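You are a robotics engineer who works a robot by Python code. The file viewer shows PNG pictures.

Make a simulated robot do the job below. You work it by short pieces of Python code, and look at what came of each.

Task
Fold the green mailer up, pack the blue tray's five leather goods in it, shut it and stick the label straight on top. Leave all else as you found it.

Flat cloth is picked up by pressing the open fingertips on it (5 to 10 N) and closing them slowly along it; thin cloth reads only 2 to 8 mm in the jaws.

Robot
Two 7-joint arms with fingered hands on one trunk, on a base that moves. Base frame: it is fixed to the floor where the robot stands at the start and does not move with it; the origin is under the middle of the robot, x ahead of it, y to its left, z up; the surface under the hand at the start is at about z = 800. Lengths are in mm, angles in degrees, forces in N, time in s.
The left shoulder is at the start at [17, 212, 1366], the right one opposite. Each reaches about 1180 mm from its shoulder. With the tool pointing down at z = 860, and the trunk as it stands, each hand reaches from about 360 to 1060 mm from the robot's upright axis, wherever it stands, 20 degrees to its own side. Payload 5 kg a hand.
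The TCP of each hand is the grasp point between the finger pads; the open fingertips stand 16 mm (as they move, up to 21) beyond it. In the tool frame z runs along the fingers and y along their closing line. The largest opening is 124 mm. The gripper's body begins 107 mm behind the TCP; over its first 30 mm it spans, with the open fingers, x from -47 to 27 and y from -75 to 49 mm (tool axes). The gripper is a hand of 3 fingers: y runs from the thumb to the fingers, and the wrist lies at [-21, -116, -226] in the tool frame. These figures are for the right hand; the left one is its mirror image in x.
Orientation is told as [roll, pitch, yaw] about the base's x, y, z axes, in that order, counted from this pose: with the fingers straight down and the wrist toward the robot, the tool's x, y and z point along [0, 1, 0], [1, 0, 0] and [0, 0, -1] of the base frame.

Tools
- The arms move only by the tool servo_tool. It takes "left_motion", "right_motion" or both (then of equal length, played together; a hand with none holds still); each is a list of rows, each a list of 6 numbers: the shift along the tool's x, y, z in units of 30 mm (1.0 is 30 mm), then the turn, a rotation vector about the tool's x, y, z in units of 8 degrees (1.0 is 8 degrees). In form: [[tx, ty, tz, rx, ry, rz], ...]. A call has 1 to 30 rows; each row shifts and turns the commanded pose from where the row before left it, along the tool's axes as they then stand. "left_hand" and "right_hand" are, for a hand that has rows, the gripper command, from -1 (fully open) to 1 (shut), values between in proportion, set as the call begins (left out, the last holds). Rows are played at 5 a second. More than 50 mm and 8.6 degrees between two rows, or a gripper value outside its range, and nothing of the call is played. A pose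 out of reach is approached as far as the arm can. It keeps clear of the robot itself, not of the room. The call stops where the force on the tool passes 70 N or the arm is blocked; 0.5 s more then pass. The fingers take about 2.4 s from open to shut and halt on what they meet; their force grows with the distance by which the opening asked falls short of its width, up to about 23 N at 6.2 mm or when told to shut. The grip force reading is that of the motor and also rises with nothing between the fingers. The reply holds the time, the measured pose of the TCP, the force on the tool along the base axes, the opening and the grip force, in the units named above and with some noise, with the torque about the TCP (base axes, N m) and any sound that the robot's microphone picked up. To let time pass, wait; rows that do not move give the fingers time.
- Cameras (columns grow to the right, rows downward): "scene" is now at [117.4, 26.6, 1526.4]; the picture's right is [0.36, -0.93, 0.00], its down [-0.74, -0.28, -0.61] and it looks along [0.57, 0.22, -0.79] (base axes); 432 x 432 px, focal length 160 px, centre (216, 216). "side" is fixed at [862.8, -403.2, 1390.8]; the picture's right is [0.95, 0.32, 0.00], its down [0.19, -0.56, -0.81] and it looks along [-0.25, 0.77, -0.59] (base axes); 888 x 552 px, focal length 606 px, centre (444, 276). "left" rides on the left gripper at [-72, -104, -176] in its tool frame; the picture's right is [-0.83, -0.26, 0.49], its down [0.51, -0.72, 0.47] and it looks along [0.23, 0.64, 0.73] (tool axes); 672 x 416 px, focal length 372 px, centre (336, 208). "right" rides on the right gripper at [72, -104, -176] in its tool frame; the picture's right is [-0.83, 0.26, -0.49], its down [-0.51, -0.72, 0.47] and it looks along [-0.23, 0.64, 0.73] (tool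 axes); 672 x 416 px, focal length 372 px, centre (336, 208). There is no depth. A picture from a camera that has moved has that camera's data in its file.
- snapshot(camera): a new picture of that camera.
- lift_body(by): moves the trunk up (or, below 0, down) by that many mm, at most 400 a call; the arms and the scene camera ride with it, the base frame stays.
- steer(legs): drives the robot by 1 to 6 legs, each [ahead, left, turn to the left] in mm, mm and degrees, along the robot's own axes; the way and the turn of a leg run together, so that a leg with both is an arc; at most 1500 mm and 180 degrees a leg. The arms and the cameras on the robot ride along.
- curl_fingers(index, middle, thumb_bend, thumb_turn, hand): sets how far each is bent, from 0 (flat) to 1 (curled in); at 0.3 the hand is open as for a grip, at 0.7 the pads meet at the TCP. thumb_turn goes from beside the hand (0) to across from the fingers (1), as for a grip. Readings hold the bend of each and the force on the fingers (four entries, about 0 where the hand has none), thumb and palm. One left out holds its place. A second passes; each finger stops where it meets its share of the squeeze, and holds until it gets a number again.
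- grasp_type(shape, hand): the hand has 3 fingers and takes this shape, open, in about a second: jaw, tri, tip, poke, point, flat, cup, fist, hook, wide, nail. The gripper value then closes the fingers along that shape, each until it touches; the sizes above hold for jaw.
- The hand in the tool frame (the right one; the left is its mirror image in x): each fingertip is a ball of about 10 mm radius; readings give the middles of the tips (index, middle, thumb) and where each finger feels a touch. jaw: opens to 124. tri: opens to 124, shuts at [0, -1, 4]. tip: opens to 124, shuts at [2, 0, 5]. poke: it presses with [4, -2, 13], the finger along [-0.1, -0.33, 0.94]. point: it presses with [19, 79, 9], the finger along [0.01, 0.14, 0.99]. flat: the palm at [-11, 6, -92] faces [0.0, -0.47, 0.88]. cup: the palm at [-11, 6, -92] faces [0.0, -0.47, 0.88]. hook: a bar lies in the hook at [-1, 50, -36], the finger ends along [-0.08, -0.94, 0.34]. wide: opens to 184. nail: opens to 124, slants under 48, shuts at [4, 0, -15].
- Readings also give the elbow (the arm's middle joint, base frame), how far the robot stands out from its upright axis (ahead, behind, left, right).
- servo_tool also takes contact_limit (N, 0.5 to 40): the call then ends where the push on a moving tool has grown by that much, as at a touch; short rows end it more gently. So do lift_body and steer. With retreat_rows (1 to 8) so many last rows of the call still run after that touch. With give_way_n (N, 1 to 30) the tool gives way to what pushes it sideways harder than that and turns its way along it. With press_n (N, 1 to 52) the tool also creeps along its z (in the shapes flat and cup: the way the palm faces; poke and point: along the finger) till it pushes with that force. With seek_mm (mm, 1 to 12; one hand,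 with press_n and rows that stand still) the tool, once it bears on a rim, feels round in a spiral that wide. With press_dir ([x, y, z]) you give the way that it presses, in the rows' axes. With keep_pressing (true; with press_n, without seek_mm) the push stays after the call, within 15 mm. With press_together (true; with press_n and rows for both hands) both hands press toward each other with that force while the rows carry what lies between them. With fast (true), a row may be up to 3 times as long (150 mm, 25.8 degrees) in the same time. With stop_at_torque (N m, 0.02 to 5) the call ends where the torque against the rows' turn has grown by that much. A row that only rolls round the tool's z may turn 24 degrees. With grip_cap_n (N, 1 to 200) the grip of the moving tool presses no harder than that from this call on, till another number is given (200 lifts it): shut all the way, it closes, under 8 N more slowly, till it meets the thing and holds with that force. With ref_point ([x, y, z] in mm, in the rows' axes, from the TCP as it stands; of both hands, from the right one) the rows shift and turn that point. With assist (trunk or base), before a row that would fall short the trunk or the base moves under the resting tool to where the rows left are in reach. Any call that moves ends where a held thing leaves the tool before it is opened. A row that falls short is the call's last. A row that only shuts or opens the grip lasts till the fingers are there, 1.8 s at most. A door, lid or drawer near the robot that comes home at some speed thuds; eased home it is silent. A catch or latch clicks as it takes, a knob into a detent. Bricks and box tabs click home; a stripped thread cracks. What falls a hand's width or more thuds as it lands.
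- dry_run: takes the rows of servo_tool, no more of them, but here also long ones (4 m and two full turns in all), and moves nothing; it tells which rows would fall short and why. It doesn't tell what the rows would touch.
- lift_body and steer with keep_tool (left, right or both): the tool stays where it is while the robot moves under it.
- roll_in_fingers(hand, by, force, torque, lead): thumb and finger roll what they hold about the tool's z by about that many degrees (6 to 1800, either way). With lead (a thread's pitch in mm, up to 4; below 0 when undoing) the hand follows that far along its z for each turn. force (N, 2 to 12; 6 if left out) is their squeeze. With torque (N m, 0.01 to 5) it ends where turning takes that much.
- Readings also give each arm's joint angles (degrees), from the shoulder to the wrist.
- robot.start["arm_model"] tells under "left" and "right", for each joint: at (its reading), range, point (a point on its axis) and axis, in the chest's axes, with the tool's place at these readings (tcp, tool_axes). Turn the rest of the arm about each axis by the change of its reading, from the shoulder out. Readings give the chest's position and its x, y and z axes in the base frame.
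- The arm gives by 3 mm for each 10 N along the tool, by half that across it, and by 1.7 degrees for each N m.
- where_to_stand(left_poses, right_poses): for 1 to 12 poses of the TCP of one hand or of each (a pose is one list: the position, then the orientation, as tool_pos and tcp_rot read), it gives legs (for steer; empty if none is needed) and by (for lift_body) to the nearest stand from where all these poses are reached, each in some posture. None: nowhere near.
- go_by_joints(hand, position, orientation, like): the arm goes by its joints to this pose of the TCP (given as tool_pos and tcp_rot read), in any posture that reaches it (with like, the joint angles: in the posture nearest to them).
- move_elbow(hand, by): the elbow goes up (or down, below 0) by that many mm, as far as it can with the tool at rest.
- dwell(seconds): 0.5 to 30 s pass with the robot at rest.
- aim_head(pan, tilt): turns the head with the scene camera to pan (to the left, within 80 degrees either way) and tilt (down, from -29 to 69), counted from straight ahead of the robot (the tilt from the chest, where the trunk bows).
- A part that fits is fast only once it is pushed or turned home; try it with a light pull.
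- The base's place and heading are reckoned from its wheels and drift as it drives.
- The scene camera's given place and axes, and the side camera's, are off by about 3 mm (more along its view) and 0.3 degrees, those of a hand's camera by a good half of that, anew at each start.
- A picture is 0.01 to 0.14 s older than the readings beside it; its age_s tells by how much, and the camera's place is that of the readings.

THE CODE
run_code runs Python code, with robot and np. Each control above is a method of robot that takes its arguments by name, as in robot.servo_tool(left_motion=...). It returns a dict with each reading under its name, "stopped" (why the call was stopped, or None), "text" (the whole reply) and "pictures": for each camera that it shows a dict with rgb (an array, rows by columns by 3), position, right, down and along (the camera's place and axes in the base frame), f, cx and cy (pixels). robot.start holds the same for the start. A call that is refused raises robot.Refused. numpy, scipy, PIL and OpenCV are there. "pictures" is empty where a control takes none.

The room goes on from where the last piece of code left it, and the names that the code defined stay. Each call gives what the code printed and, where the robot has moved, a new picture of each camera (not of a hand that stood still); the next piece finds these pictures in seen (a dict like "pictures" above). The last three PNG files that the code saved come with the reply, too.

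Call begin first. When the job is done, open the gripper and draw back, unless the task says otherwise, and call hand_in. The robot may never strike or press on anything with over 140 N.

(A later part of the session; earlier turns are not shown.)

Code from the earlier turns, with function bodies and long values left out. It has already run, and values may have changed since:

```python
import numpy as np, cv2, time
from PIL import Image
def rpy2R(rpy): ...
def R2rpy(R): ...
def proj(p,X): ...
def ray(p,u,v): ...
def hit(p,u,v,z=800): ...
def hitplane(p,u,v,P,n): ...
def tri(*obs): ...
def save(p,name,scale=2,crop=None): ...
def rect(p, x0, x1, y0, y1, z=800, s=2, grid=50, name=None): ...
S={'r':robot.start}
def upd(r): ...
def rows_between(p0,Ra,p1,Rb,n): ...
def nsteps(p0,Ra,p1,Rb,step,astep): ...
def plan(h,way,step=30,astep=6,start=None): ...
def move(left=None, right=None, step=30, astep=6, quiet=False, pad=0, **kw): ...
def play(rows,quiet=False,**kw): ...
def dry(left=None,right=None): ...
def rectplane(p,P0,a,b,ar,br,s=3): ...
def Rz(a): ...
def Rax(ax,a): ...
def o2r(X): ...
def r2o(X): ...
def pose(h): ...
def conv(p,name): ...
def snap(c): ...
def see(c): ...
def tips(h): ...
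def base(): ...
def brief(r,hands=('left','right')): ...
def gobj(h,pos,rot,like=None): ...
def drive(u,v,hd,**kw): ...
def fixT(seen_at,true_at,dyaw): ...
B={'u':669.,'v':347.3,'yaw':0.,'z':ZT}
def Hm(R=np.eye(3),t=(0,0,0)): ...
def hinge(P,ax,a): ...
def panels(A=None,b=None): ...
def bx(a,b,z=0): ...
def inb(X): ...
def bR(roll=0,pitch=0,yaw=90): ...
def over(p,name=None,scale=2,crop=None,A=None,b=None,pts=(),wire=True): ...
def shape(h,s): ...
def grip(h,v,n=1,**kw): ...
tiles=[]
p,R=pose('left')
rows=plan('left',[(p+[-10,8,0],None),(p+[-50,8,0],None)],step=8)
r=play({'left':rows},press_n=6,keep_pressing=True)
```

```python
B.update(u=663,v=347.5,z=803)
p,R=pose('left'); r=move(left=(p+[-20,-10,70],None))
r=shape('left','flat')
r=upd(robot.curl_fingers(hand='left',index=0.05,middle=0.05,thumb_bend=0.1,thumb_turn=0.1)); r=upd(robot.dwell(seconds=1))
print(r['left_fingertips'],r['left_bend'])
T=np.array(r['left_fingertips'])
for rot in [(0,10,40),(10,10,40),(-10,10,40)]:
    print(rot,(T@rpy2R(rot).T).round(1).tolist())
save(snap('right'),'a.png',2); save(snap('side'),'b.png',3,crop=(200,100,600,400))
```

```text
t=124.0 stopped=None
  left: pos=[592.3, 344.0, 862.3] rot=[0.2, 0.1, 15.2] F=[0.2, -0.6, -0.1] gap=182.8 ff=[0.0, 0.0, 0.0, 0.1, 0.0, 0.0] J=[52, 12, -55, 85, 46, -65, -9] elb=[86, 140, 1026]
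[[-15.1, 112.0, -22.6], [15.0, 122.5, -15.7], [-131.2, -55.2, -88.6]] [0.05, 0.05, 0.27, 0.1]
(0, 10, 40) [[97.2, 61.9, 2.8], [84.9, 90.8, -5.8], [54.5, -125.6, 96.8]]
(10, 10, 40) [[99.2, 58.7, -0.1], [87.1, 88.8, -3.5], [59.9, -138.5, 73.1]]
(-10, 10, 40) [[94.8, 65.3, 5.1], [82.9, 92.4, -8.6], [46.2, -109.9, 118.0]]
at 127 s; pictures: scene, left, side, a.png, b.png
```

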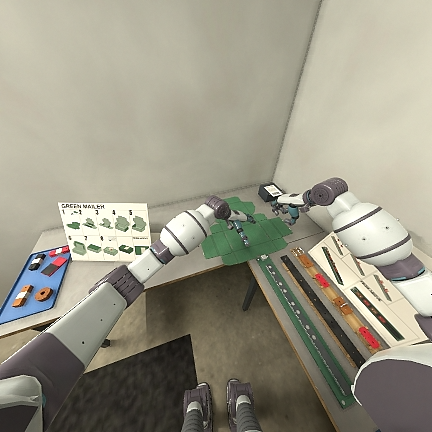

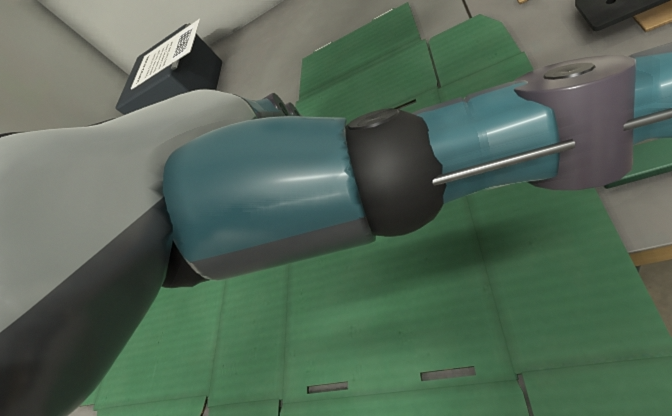

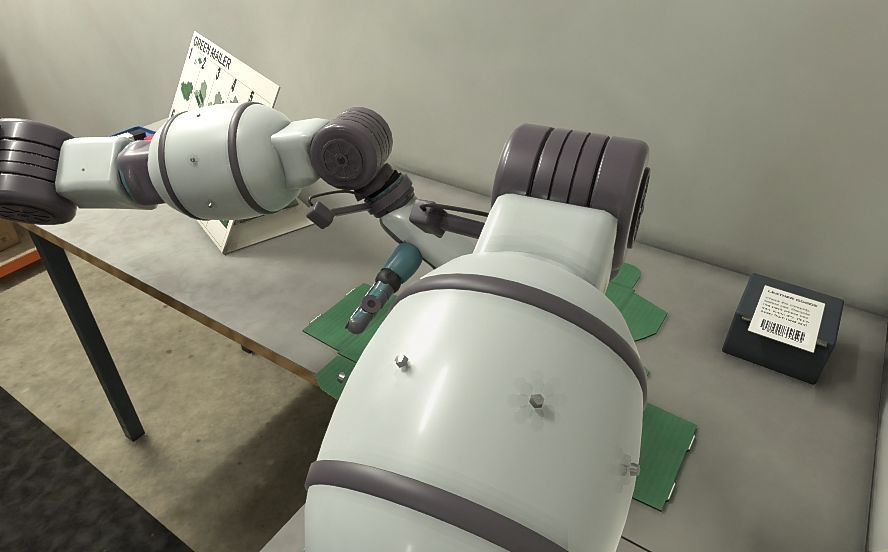

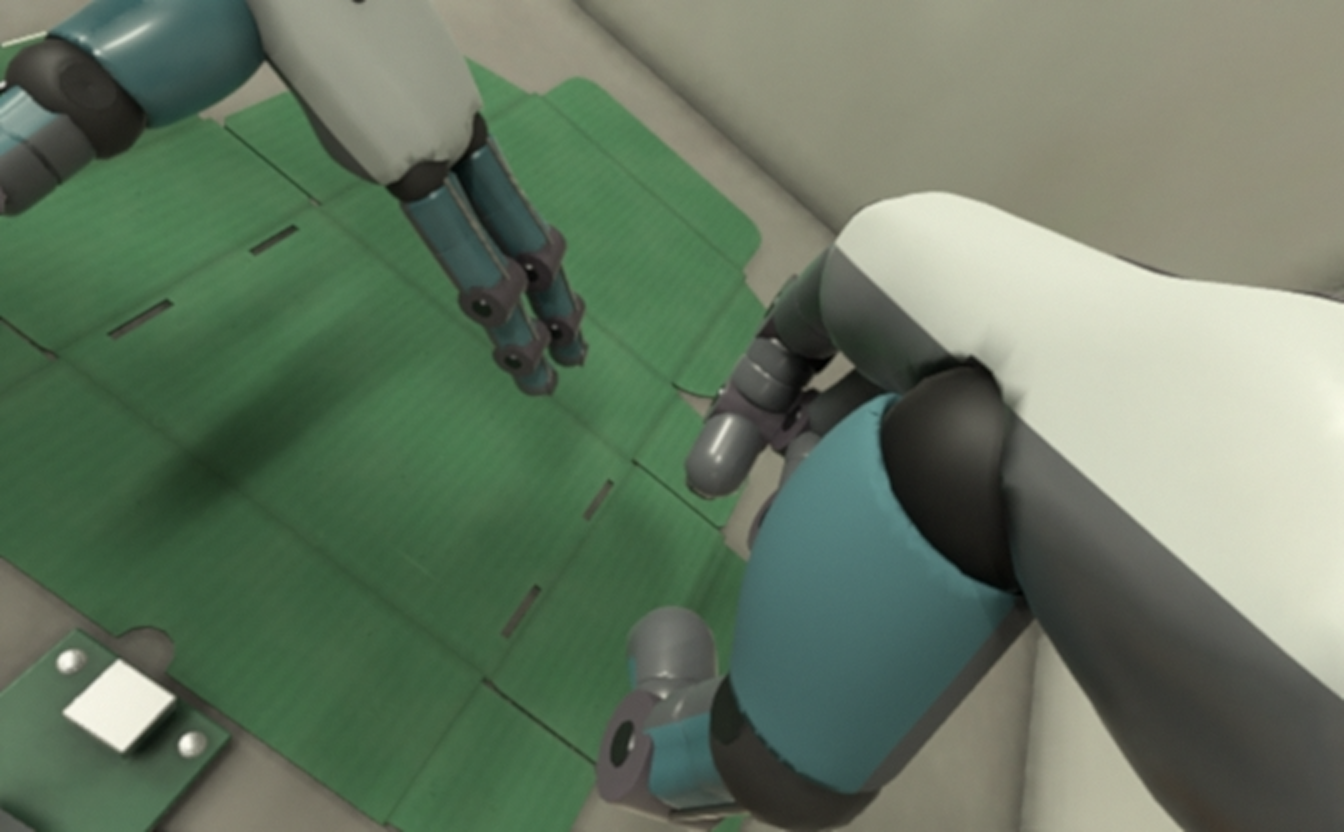

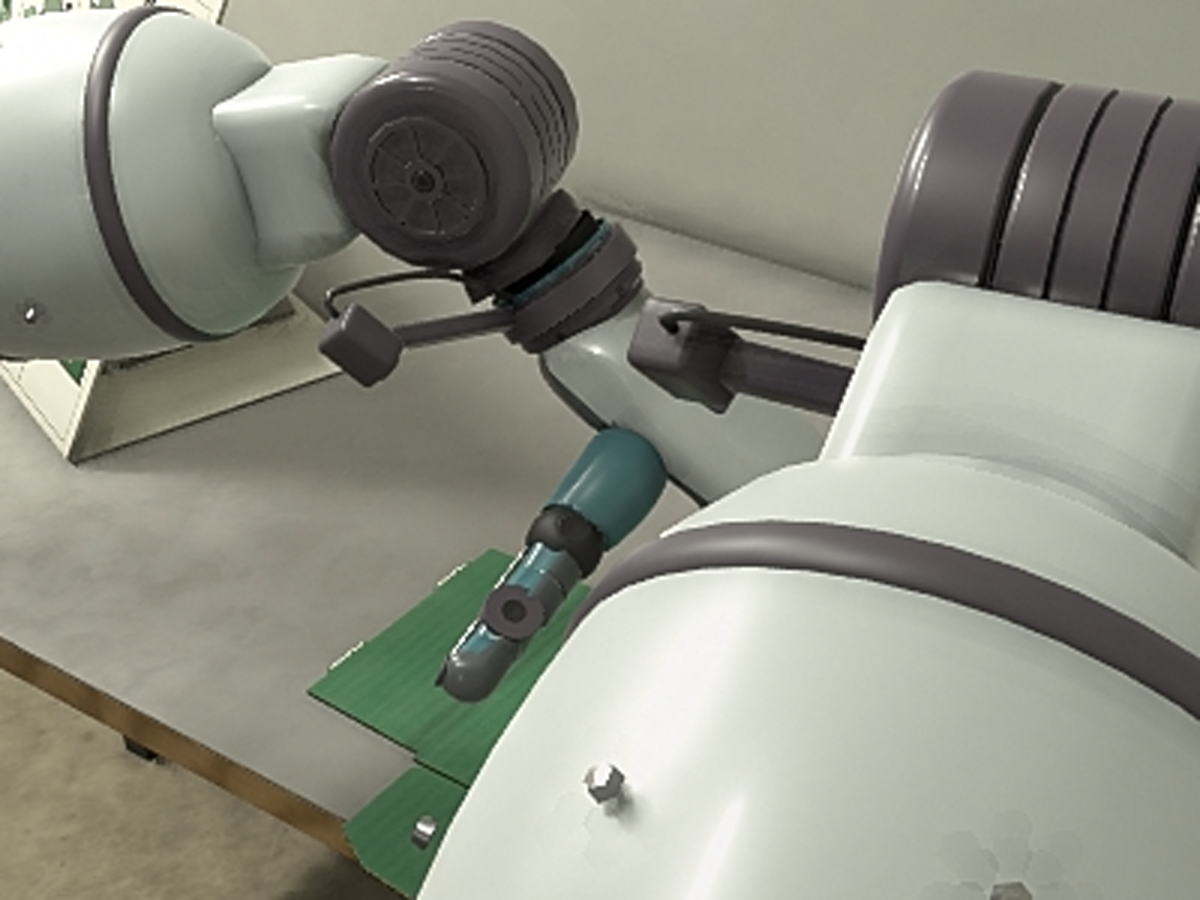

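```python
lib6 = r'''
def ftip(h,i=None):
    T=np.array(S['r'][h+'_fingertips']); return T if i is None else T[i].reshape(-1,3).mean(0)
def at(pt,X,R):
    R=rpy2R(R) if np.ndim(R)==1 else R
    return (np.asarray(X,float)-R@np.asarray(pt,float),R)
def level(h,pitch,yaw):
    T=ftip(h); rs=np.arange(-30,30,0.5)
    e=[abs(((T[0]-T[1])@rpy2R((x,pitch,yaw)).T)[2]) for x in rs]
    return rpy2R((rs[int(np.argmin(e))],pitch,yaw))
def down(h):
    return [float(x) for x in pose(h)[1].T@np.array([0,0,-1.])]
def touchinfo(h):
    r=S['r']; p,R=pose(h); t=r.get(h+'_touch')
    print('  tips',tips(h).round(1).tolist(),'touch',None if t is None else [None if x is None else ((R@np.array(x)+p).round(1).tolist(),(np.array(x)-ftip(h)[i]).round(1).tolist()) for i,x in enumerate(t)])
'''
open('lib6.py','w').write(lib6); exec(lib6)
r=shape('left','flat'); r=upd(robot.curl_fingers(hand='left',index=0.1,middle=0.05)); r=upd(robot.dwell(seconds=1))
print(r['left_fingertips'],r['left_bend'])
Rh=level('left',5,50); print(R2rpy(Rh),(ftip('left')@Rh.T).round(1))
pt=ftip('left',[0,1])
r=move(left=at(pt,(663,360,835),Rh))
r=move(left=at(pt,(663,360,805),Rh),step=3,contact_limit=2); touchinfo('left')
r=play({'left':[[0]*6]*5},press_n=5,press_dir=down('left')); touchinfo('left')
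p,R=pose('left')
rows=plan('left',[(p+[-10,8,0],None),(p+[-50,8,0],None)],step=8)
r=play({'left':rows},press_n=5,press_dir=down('left'),keep_pressing=True); touchinfo('left')
B.update(u=613,v=355.5)
over(snap('left'),'a.png',2); 
```

```text
[[-13.4, 104.7, -16.2], [14.4, 121.9, -15.7], [-50.4, 69.0, -56.7]] [0.1, 0.05, 0.34, 0.06]
[ 4.  5. 50.] [[ 79.   71.6   6. ]
 [ 68.8 102.7   6. ]
 [ 88.7  21.3  46.8]]
t=131.9 stopped=None
  left: pos=[589.1, 272.2, 828.2] rot=[3.9, 4.9, 49.8] F=[-1.2, -0.7, 0.7] gap=51.5 ff=[0.1, 0.1, 0.0, 0.0, 0.0, 0.1] J=[43, 7, -57, 95, 12, -81, 32] elb=[107, 76, 974]
t=134.4 stopped=stopped in row 10 (left hand): the force on the tool changed by as much as was asked; the commanded pose now lies on the row's line, as far along as the tool got
  left: pos=[589.9, 274.6, 805.6] rot=[4.0, 4.5, 50.1] F=[1.3, -0.5, 2.6] gap=51.9 ff=[1.7, 0.8, 0.0, 0.0, 0.0, 0.0] J=[42, 7, -58, 93, 10, -78, 32] elb=[110, 64, 967]
  tips [[666.7, 345.0, 811.1], [657.5, 377.9, 810.9], [678.3, 295.8, 853.1]] touch [([667.4, 346.0, 802.4], [-0.4, 1.9, 8.6]), ([657.4, 377.7, 803.0], [-0.6, 0.4, 7.9]), None]
t=135.9 stopped=None
  left: pos=[589.8, 275.2, 804.1] rot=[4.2, 4.3, 50.4] F=[0.2, 0.8, 2.8] gap=51.8 ff=[2.3, 1.7, 0.1, 0.0, 0.0, 0.0] J=[42, 7, -58, 93, 10, -78, 32] elb=[109, 64, 969]
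  tips [[669.0, 347.6, 811.0], [658.0, 379.4, 812.5], [678.1, 296.5, 851.6]] touch [([670.5, 347.9, 802.5], [-1.6, 1.8, 8.3]), ([658.1, 378.8, 803.8], [-1.1, 0.3, 8.6]), None]
t=137.8 stopped=None
  left: pos=[540.9, 282.5, 803.6] rot=[4.2, 4.1, 49.9] F=[2.4, 0.1, 5.4] gap=51.7 ff=[3.0, 1.5, 0.1, 0.1, 0.0, 0.0] J=[40, 12, -56, 98, 12, -77, 31] elb=[63, 60, 962]
  tips [[620.7, 354.3, 810.9], [604.4, 389.2, 811.4], [629.3, 303.0, 851.4]] touch [([620.3, 354.5, 803.8], [-0.1, 0.4, 7.1]), ([604.9, 388.1, 803.6], [-1.7, 0.0, 7.7]), None]
at 138 s; pictures: scene, left, side, a.png
```

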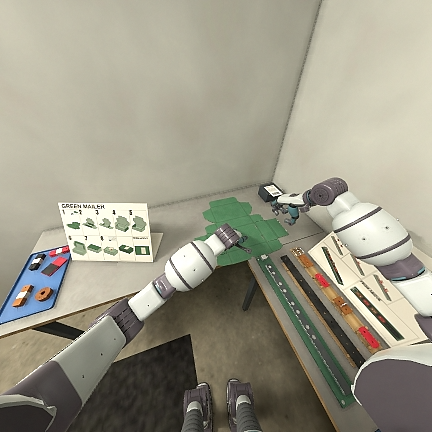

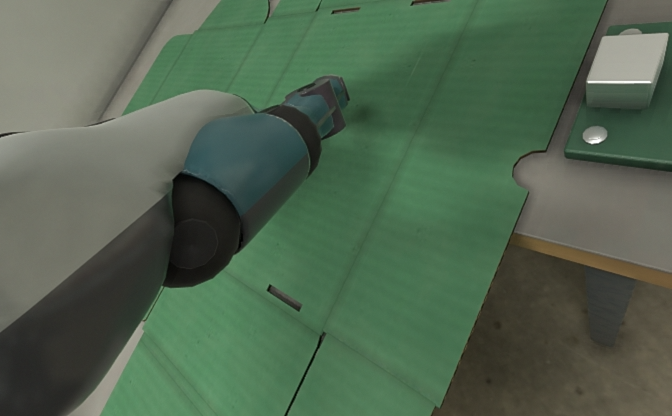

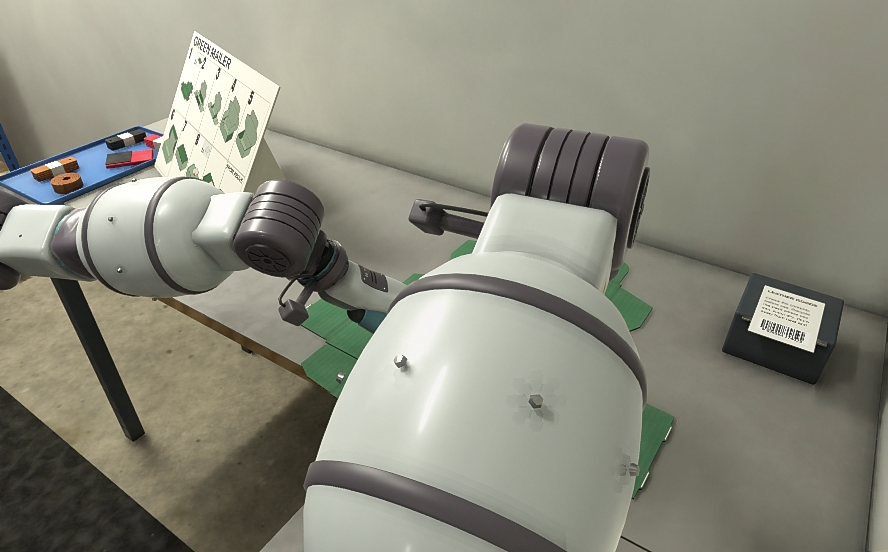

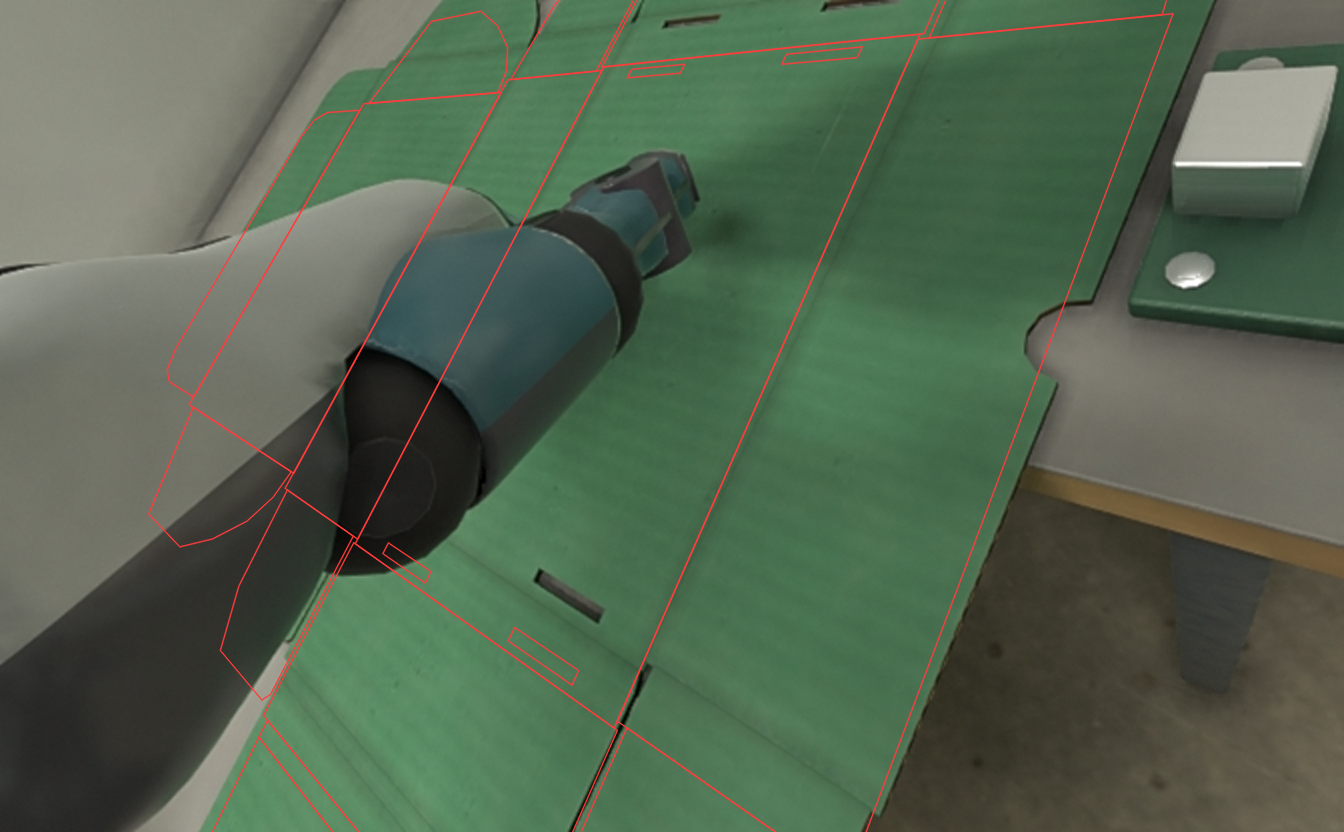

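```python
p,R=pose('left')
rows=plan('left',[(p+[-15,5,0],None),(p+[-105,5,0],None)],step=6)
r=play({'left':rows},press_n=5,press_dir=down('left'),keep_pressing=True); touchinfo('left')
r=move(right=((720,230,960),(0,0,105)))
rect(snap('left'),250,850,150,750,z=803,s=2,name='a.png'); rect(snap('right'),250,850,150,750,z=803,s=2,name='b.png');
```

```text
t=141.9 stopped=None
  left: pos=[433.0, 287.1, 802.4] rot=[4.5, 4.2, 49.9] F=[0.6, 0.4, 5.8] gap=47.9 ff=[0.0, 5.2, 0.0, 0.0, 0.0, 0.1] J=[35, 24, -52, 107, 16, -76, 28] elb=[-35, 41, 969]
  tips [[526.0, 359.8, 815.6], [497.6, 394.6, 812.0], [521.7, 307.5, 849.8]] touch [None, ([498.0, 394.1, 802.8], [-1.4, 0.5, 9.1]), None]
t=143.1 stopped=None
  right: pos=[719.4, 230.0, 959.9] rot=[0.0, 0.0, 104.8] F=[-0.9, -0.6, -1.0] gap=38.0 ff=[0.0, 0.0, 0.0, 0.0, 0.1, 0.0] J=[23, 50, -14, 116, 54, -71, 1] elb=[858, -297, 1064]
at 143 s; pictures: scene, right, left, side, a.png, b.png
```

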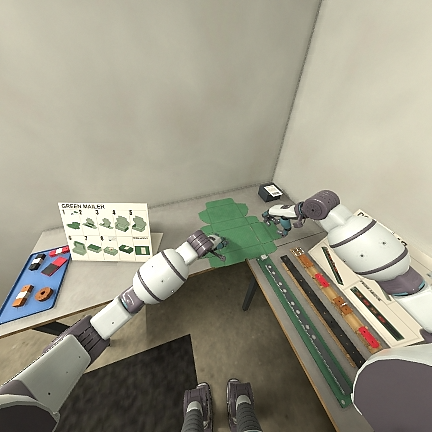

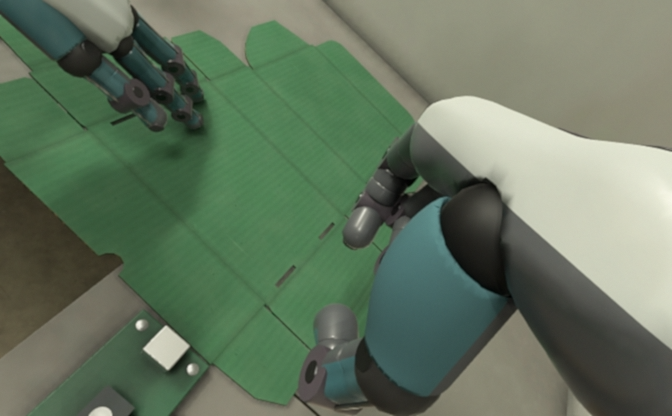

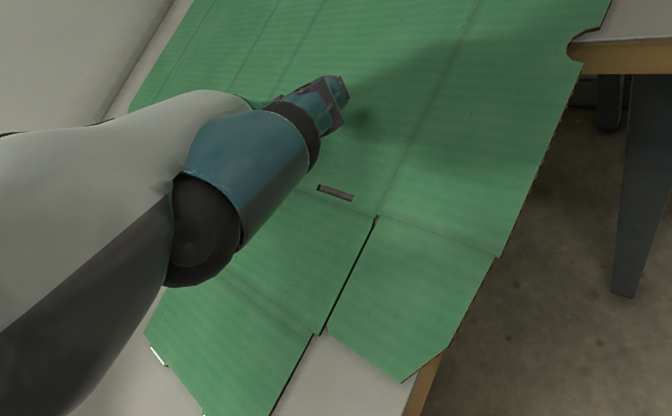

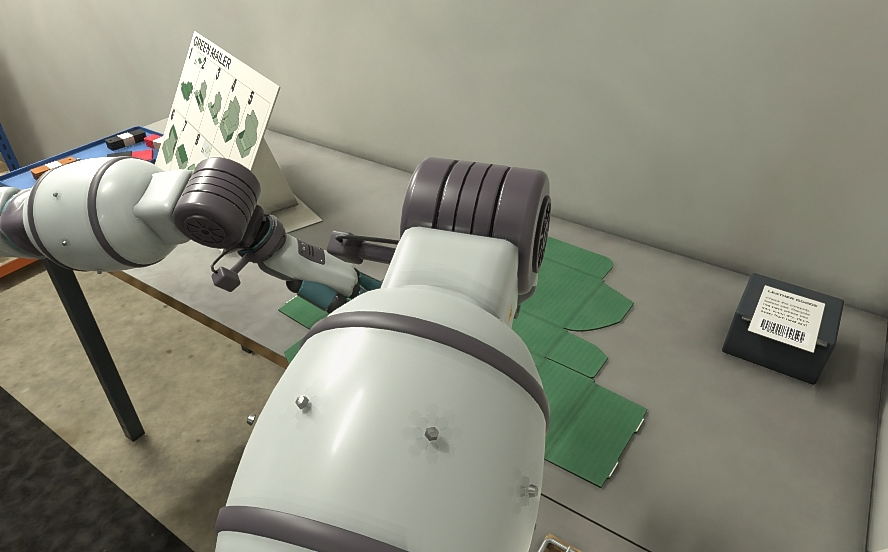

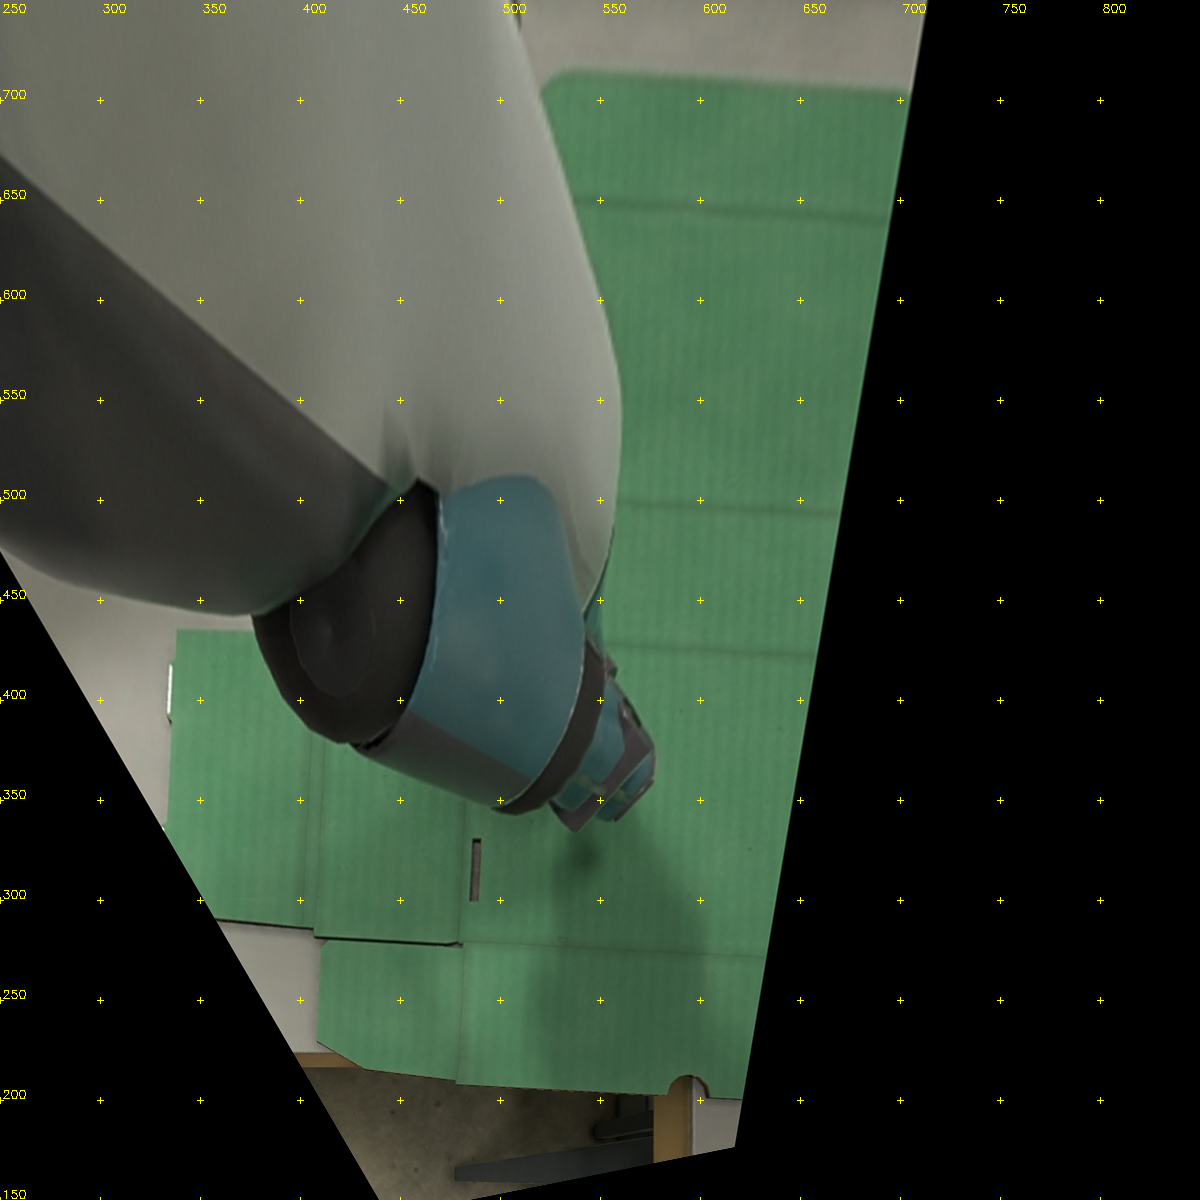

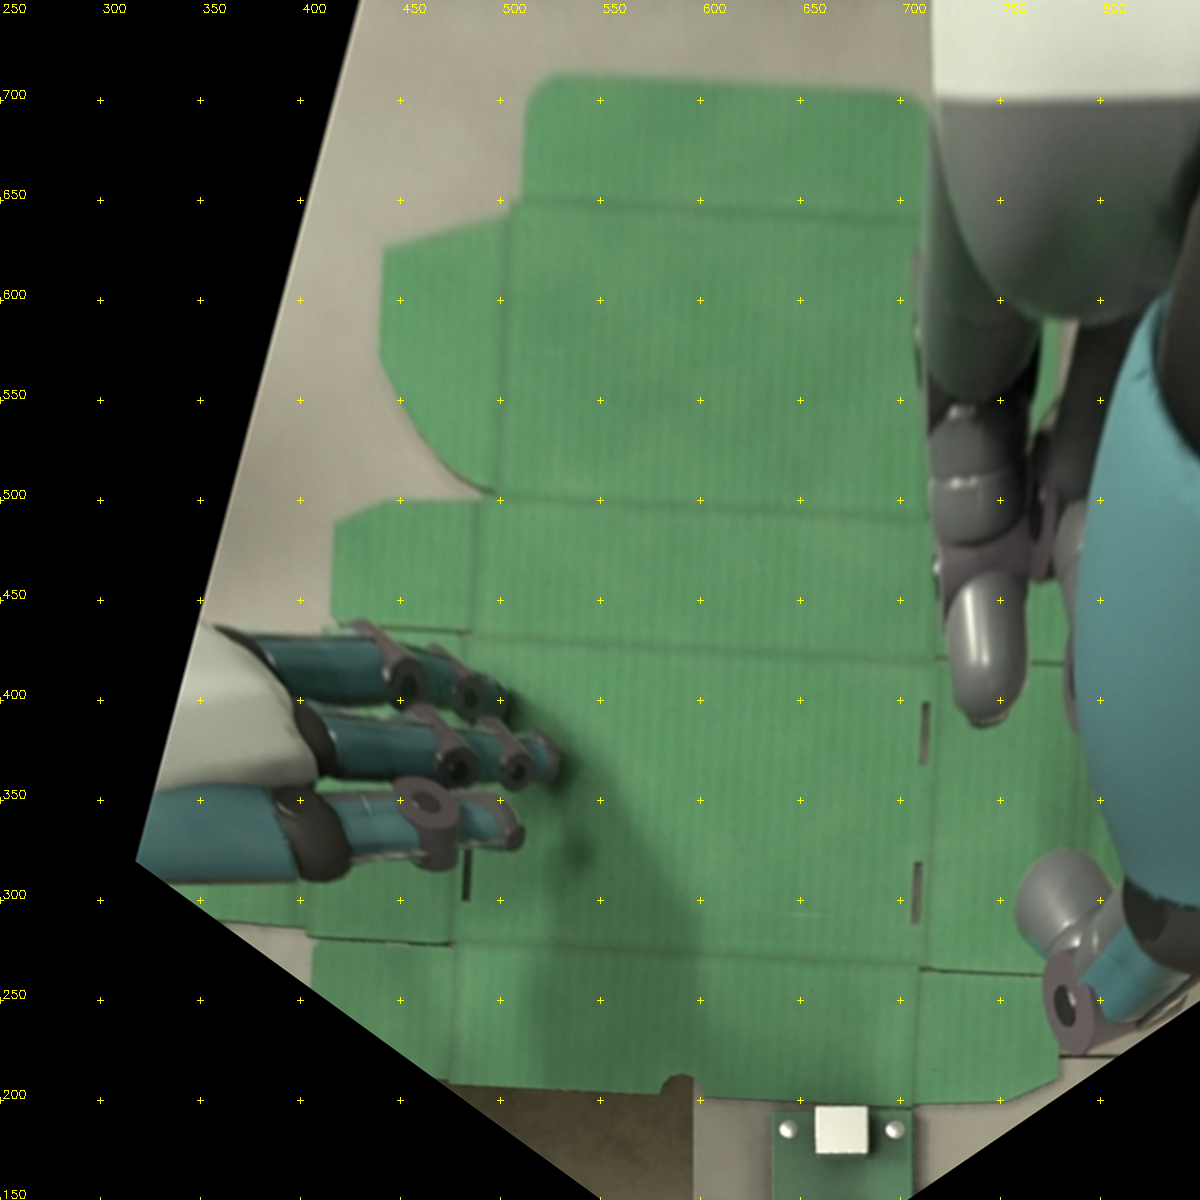

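```python
B.update(u=598.5,v=348.5,yaw=-2.8,z=803)
p,R=pose('left'); r=move(left=(p+[0,0,70],None))
r=shape('left','jaw'); r=grip('left',0.75,2); print(r['left_fingertips'])
Rl=bR(0,0,15)
r=move(left=(bx(-10,22,45),Rl))
r=move(left=(bx(-10,22,5),Rl),step=3,contact_limit=2)
r=play({'left':[[0]*6]*6},press_n=10,keep_pressing=True); touchinfo('left')
r=shape('right','flat'); r=upd(robot.dwell(seconds=1)); print(r['right_fingertips'])
over(snap('left'),'a.png',2); over(snap('right'),'b.png',2);
```

```text
t=144.2 stopped=None
  left: pos=[433.6, 289.4, 869.4] rot=[4.3, 5.1, 50.1] F=[0.5, 0.8, -0.2] gap=47.9 ff=[0.0, 0.0, 0.0, 0.0, 0.0, 0.0] J=[39, 23, -49, 112, 19, -84, 28] elb=[-26, 68, 977]
t=147.9 stopped=None
  left: pos=[433.6, 289.4, 869.2] rot=[4.4, 5.1, 50.1] F=[-0.0, -0.0, 0.0] gap=14.4 ff=[0.0, 0.0, 0.1, 0.0, 0.0, 0.0] J=[39, 23, -49, 112, 19, -84, 28] elb=[-26, 68, 977]
[[-8.6, 18.2, 4.9], [16.0, 18.0, 5.1], [0.2, -20.0, 4.0]]
t=149.9 stopped=None
  left: pos=[589.0, 370.2, 848.5] rot=[-0.5, -0.1, 12.2] F=[0.4, 0.6, 0.3] gap=13.9 ff=[0.1, 0.0, 0.1, 0.0, 0.0, 0.0] J=[53, 12, -53, 80, 50, -63, -17] elb=[91, 143, 1032]
t=152.8 stopped=stopped in row 12 (left hand): the force on the tool changed by as much as was asked; the commanded pose now lies on the row's line, as far along as the tool got
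  left: pos=[589.8, 371.5, 819.9] rot=[0.1, 0.1, 12.4] F=[0.5, -0.6, 0.6] gap=13.9 ff=[0.0, 0.0, 0.0, 0.1, 0.4, 0.0] J=[52, 11, -54, 77, 50, -61, -18] elb=[94, 137, 1029]
t=154.5 stopped=None
  left: pos=[590.7, 371.5, 818.7] rot=[0.1, -0.4, 12.4] F=[-0.3, 0.1, 8.6] gap=19.1 ff=[5.0, 0.1, 0.0, 0.0, 0.5, 0.0] J=[52, 11, -54, 77, 50, -60, -19] elb=[94, 135, 1023]
  tips [[609.3, 366.2, 813.4], [603.9, 390.8, 813.6], [571.8, 367.2, 815.9]] touch [([610.5, 362.0, 802.3], [-4.4, 0.1, 11.1]), None, ([569.5, 361.5, 801.6], [-5.1, -3.6, 14.2])]
[[15.7, 119.6, -30.9], [-14.8, 131.0, -23.9], [50.6, 68.6, -58.5]]
at 156 s; pictures: scene, right, left, side, a.png, b.png
```

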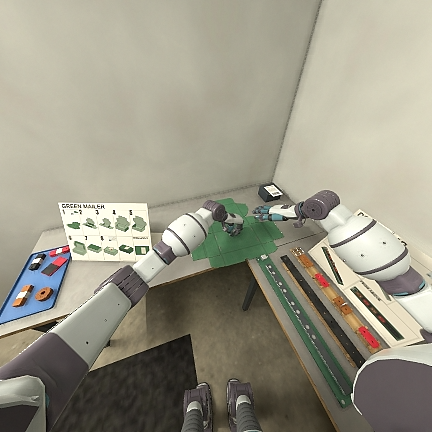

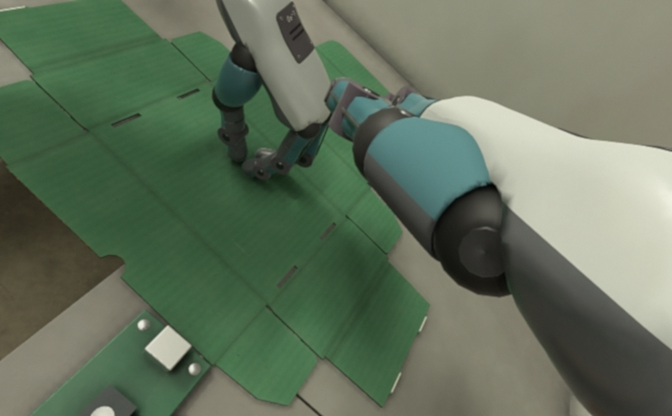

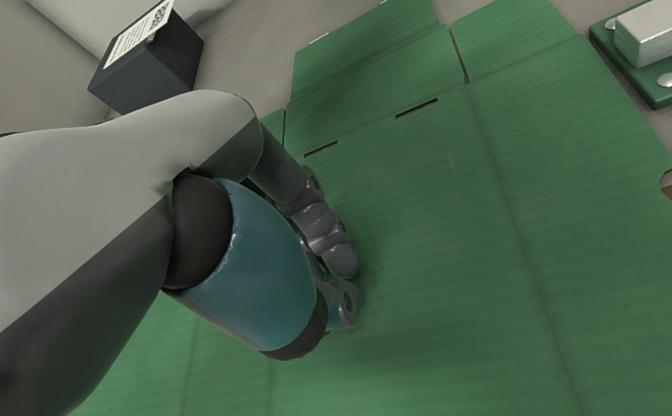

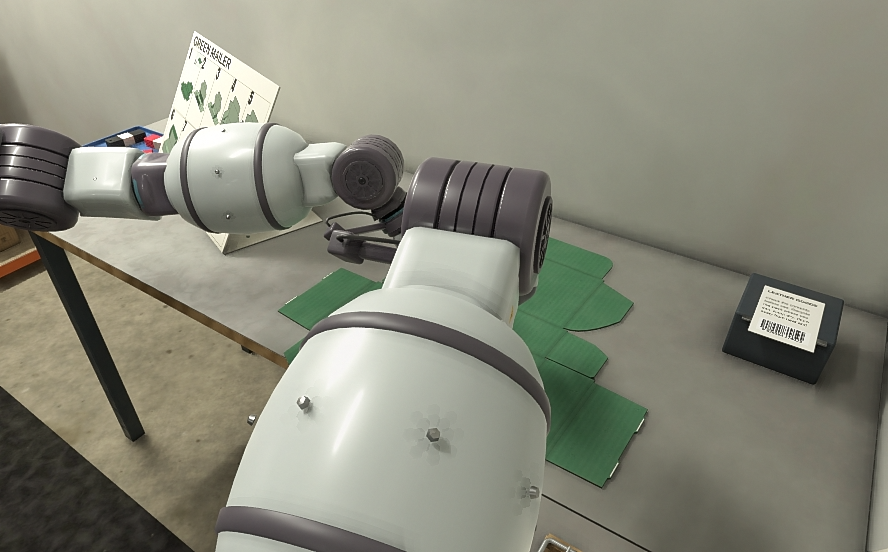

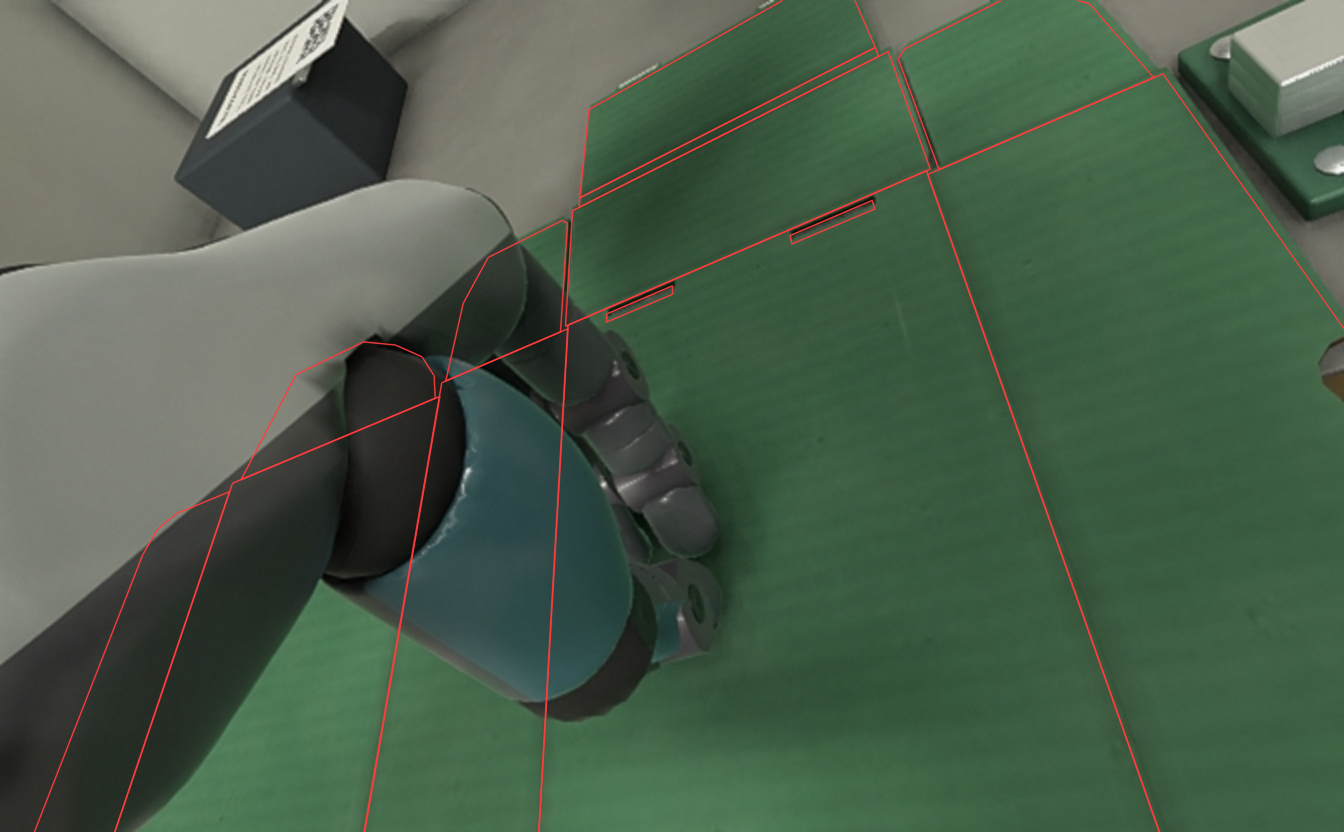

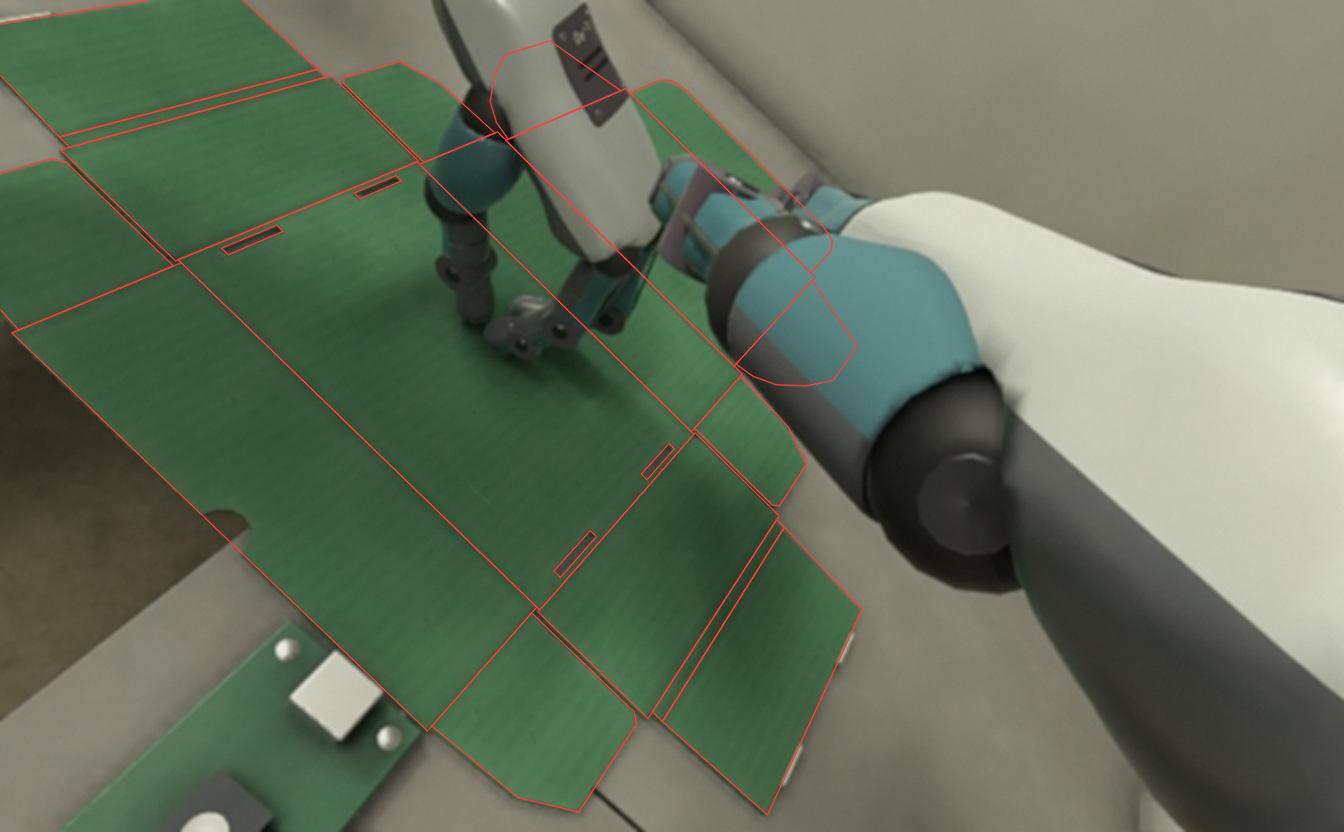

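```python
pm=ftip('right',1); Rr=bR(0,0,90)
w=at(pm,bx(-42,-185,90),Rr); print(w[0])
dry(right=[((680,100,950),bR(0,0,100)),w,at(pm,bx(-42,-170,-18),Rr)])
r=move(right=((680,120,950),bR(0,0,100)))
r=move(right=w)
```

```text
[526.33128414  35.65192752 869.1       ]
every row is in reach
right fingertips at the last pose, as now bent (base frame): [[558.0, 21.0, 792.0], [591.0, 22.0, 786.0], [508.0, -15.0, 820.0]]
t=157.8 stopped=None
  right: pos=[678.3, 122.2, 951.8] rot=[0.3, -0.1, 97.1] F=[-0.7, 0.2, 0.2] gap=118.9 ff=[0.0, 0.0, 0.1, 0.0, 0.1, 0.0] J=[3, 53, -4, 133, 45, -70, 16] elb=[854, -401, 1076]
t=159.9 stopped=None
  right: pos=[528.8, 32.7, 867.4] rot=[-0.3, 0.1, 87.2] F=[0.1, 0.3, 0.6] gap=118.9 ff=[0.0, 0.0, 0.1, 0.0, 0.0, 0.0] J=[-10, 37, -18, 144, 8, -76, 30] elb=[730, -472, 991]
at 160 s; pictures: scene, right, side
```

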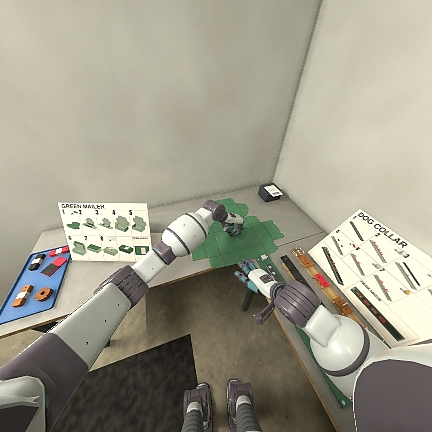

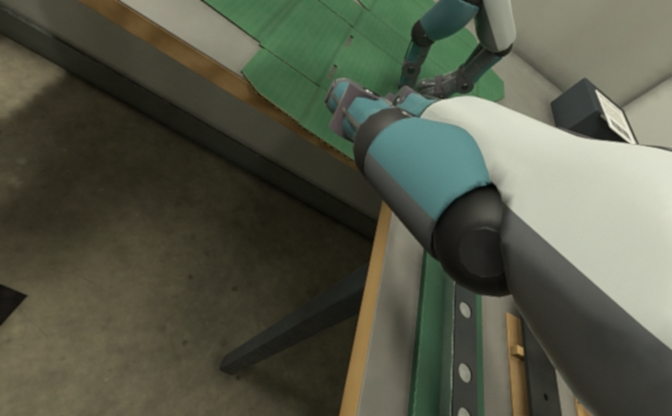

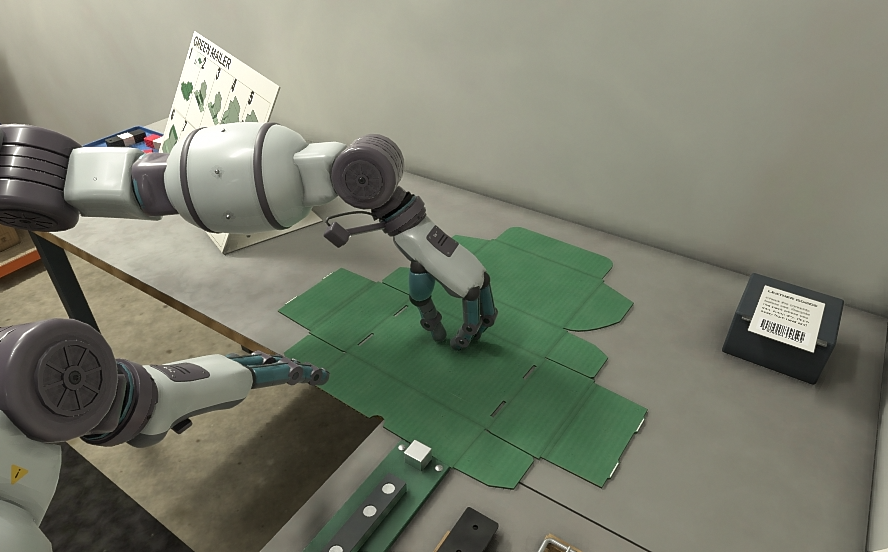

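```python
r=move(right=at(pm,bx(-42,-175,45),Rr),step=15)
r=upd(robot.move_elbow(hand='right',by=50)); brief(r,('right',))
r=move(right=at(pm,bx(-42,-172,-22),Rr),step=15,contact_limit=4); touchinfo('right')
r=move(right=at(pm,bx(-42,-143,-20),Rr),step=5,contact_limit=3); touchinfo('right')
```

```text
t=161.1 stopped=None
  right: pos=[525.9, 46.2, 823.6] rot=[-0.2, 0.2, 87.3] F=[0.2, 0.4, 0.0] gap=118.9 ff=[0.0, 0.0, 0.0, 0.1, 0.0, 0.1] J=[-9, 35, -20, 138, 6, -71, 29] elb=[714, -469, 980]
t=162.4 stopped=None
  right: pos=[525.2, 46.4, 823.9] rot=[0.2, -0.3, 87.2] F=[-0.2, -1.0, -0.2] gap=118.9 ff=[0.1, 0.0, 0.0, 0.0, 0.1, 0.0] J=[-1, 48, -33, 138, 5, -69, 45] elb=[807, -427, 1033]
t=165.4 stopped=None
  right: pos=[528.0, 48.1, 757.0] rot=[-0.2, 0.3, 87.1] F=[0.2, 0.5, 0.3] gap=118.9 ff=[0.0, 0.1, 0.1, 0.1, 0.0, 0.0] J=[-2, 46, -35, 130, 1, -62, 45] elb=[789, -434, 1015]
  tips [[518.3, 166.9, 785.9], [549.3, 178.3, 780.3], [480.7, 119.5, 815.0]] touch None
t=167.6 stopped=stopped in row 6 (right hand): the force on the tool changed by as much as was asked; the commanded pose now lies on the row's line, as far along as the tool got
  right: pos=[527.9, 77.4, 760.2] rot=[-0.2, 0.3, 87.1] F=[0.6, -0.0, -0.7] gap=118.9 ff=[0.1, 0.0, 0.0, 0.0, 0.0, 0.1] J=[1, 44, -35, 128, 3, -63, 43] elb=[781, -410, 1007]
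  tips [[518.2, 196.2, 789.1], [549.2, 207.7, 783.5], [480.6, 148.8, 818.2]] touch None
at 168 s; pictures: scene, right, side
```

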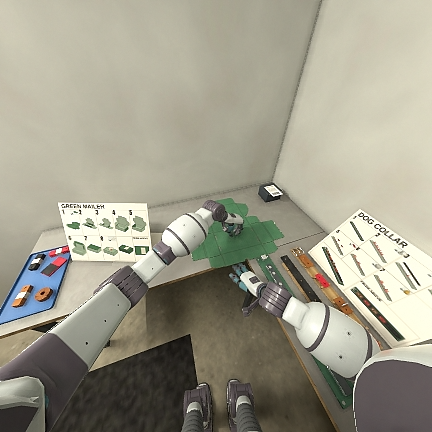

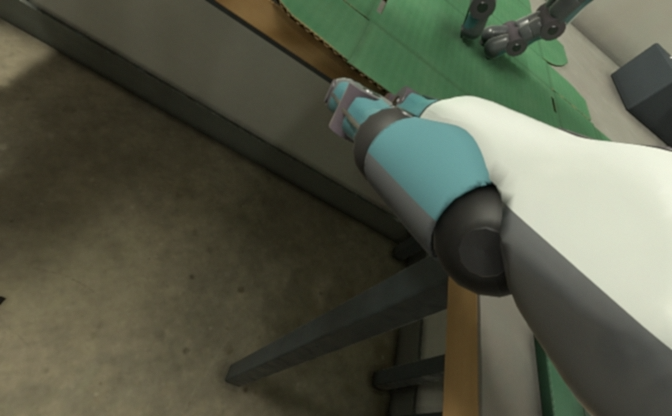

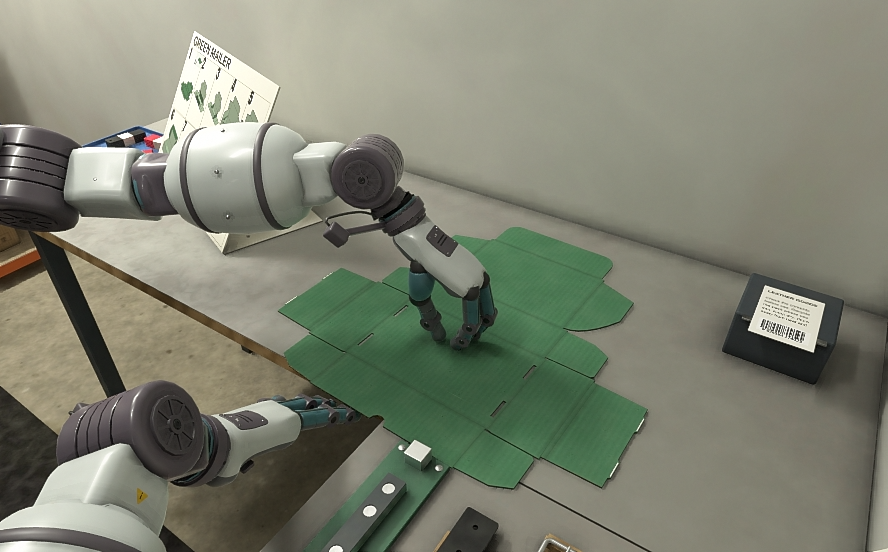

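```python
def arcF(th,r,a=-42,n=12):
    t=np.radians(th); return bx(a,-75.7-r*np.cos(t)-n*np.sin(t),r*np.sin(t)-n*np.cos(t))
way=[at(pm,bx(-42,-145,-8),Rr),at(pm,bx(-42,-144,10),Rr)]+[at(pm,arcF(th,rr),Rr) for th,rr in [(25,60),(35,57),(45,55)]]
r=play({'right':plan('right',way,step=4)+[[0]*6]*4},contact_limit=10); touchinfo('right')
s45=snap('side'); brief(S['r'],('left',))
over(s45,'a.png',3,crop=(250,220,700,520),A={'F':45});
```

```text
t=171.9 stopped=None
  right: pos=[529.0, 97.6, 807.5] rot=[0.1, -0.1, 87.1] F=[-0.5, -3.4, -2.1] gap=118.9 ff=[0.0, 3.5, 0.0, 0.0, 0.0, 0.0] J=[5, 44, -34, 132, 8, -69, 42] elb=[791, -389, 1006]
  tips [[519.4, 216.1, 837.3], [550.5, 227.6, 831.6], [482.0, 168.5, 866.2]] touch [None, ([550.2, 225.5, 848.1], [0.2, -2.1, -16.5]), None]
t=171.9 stopped=None
  left: pos=[590.0, 372.1, 818.2] rot=[0.3, -0.1, 12.4] F=[-0.6, 2.1, 10.3] gap=16.0 ff=[4.0, 0.6, 0.1, 0.0, 5.7, 0.0] J=[52, 11, -54, 77, 50, -60, -19] elb=[94, 135, 1023]
at 172 s; pictures: scene, right, side, a.png
```

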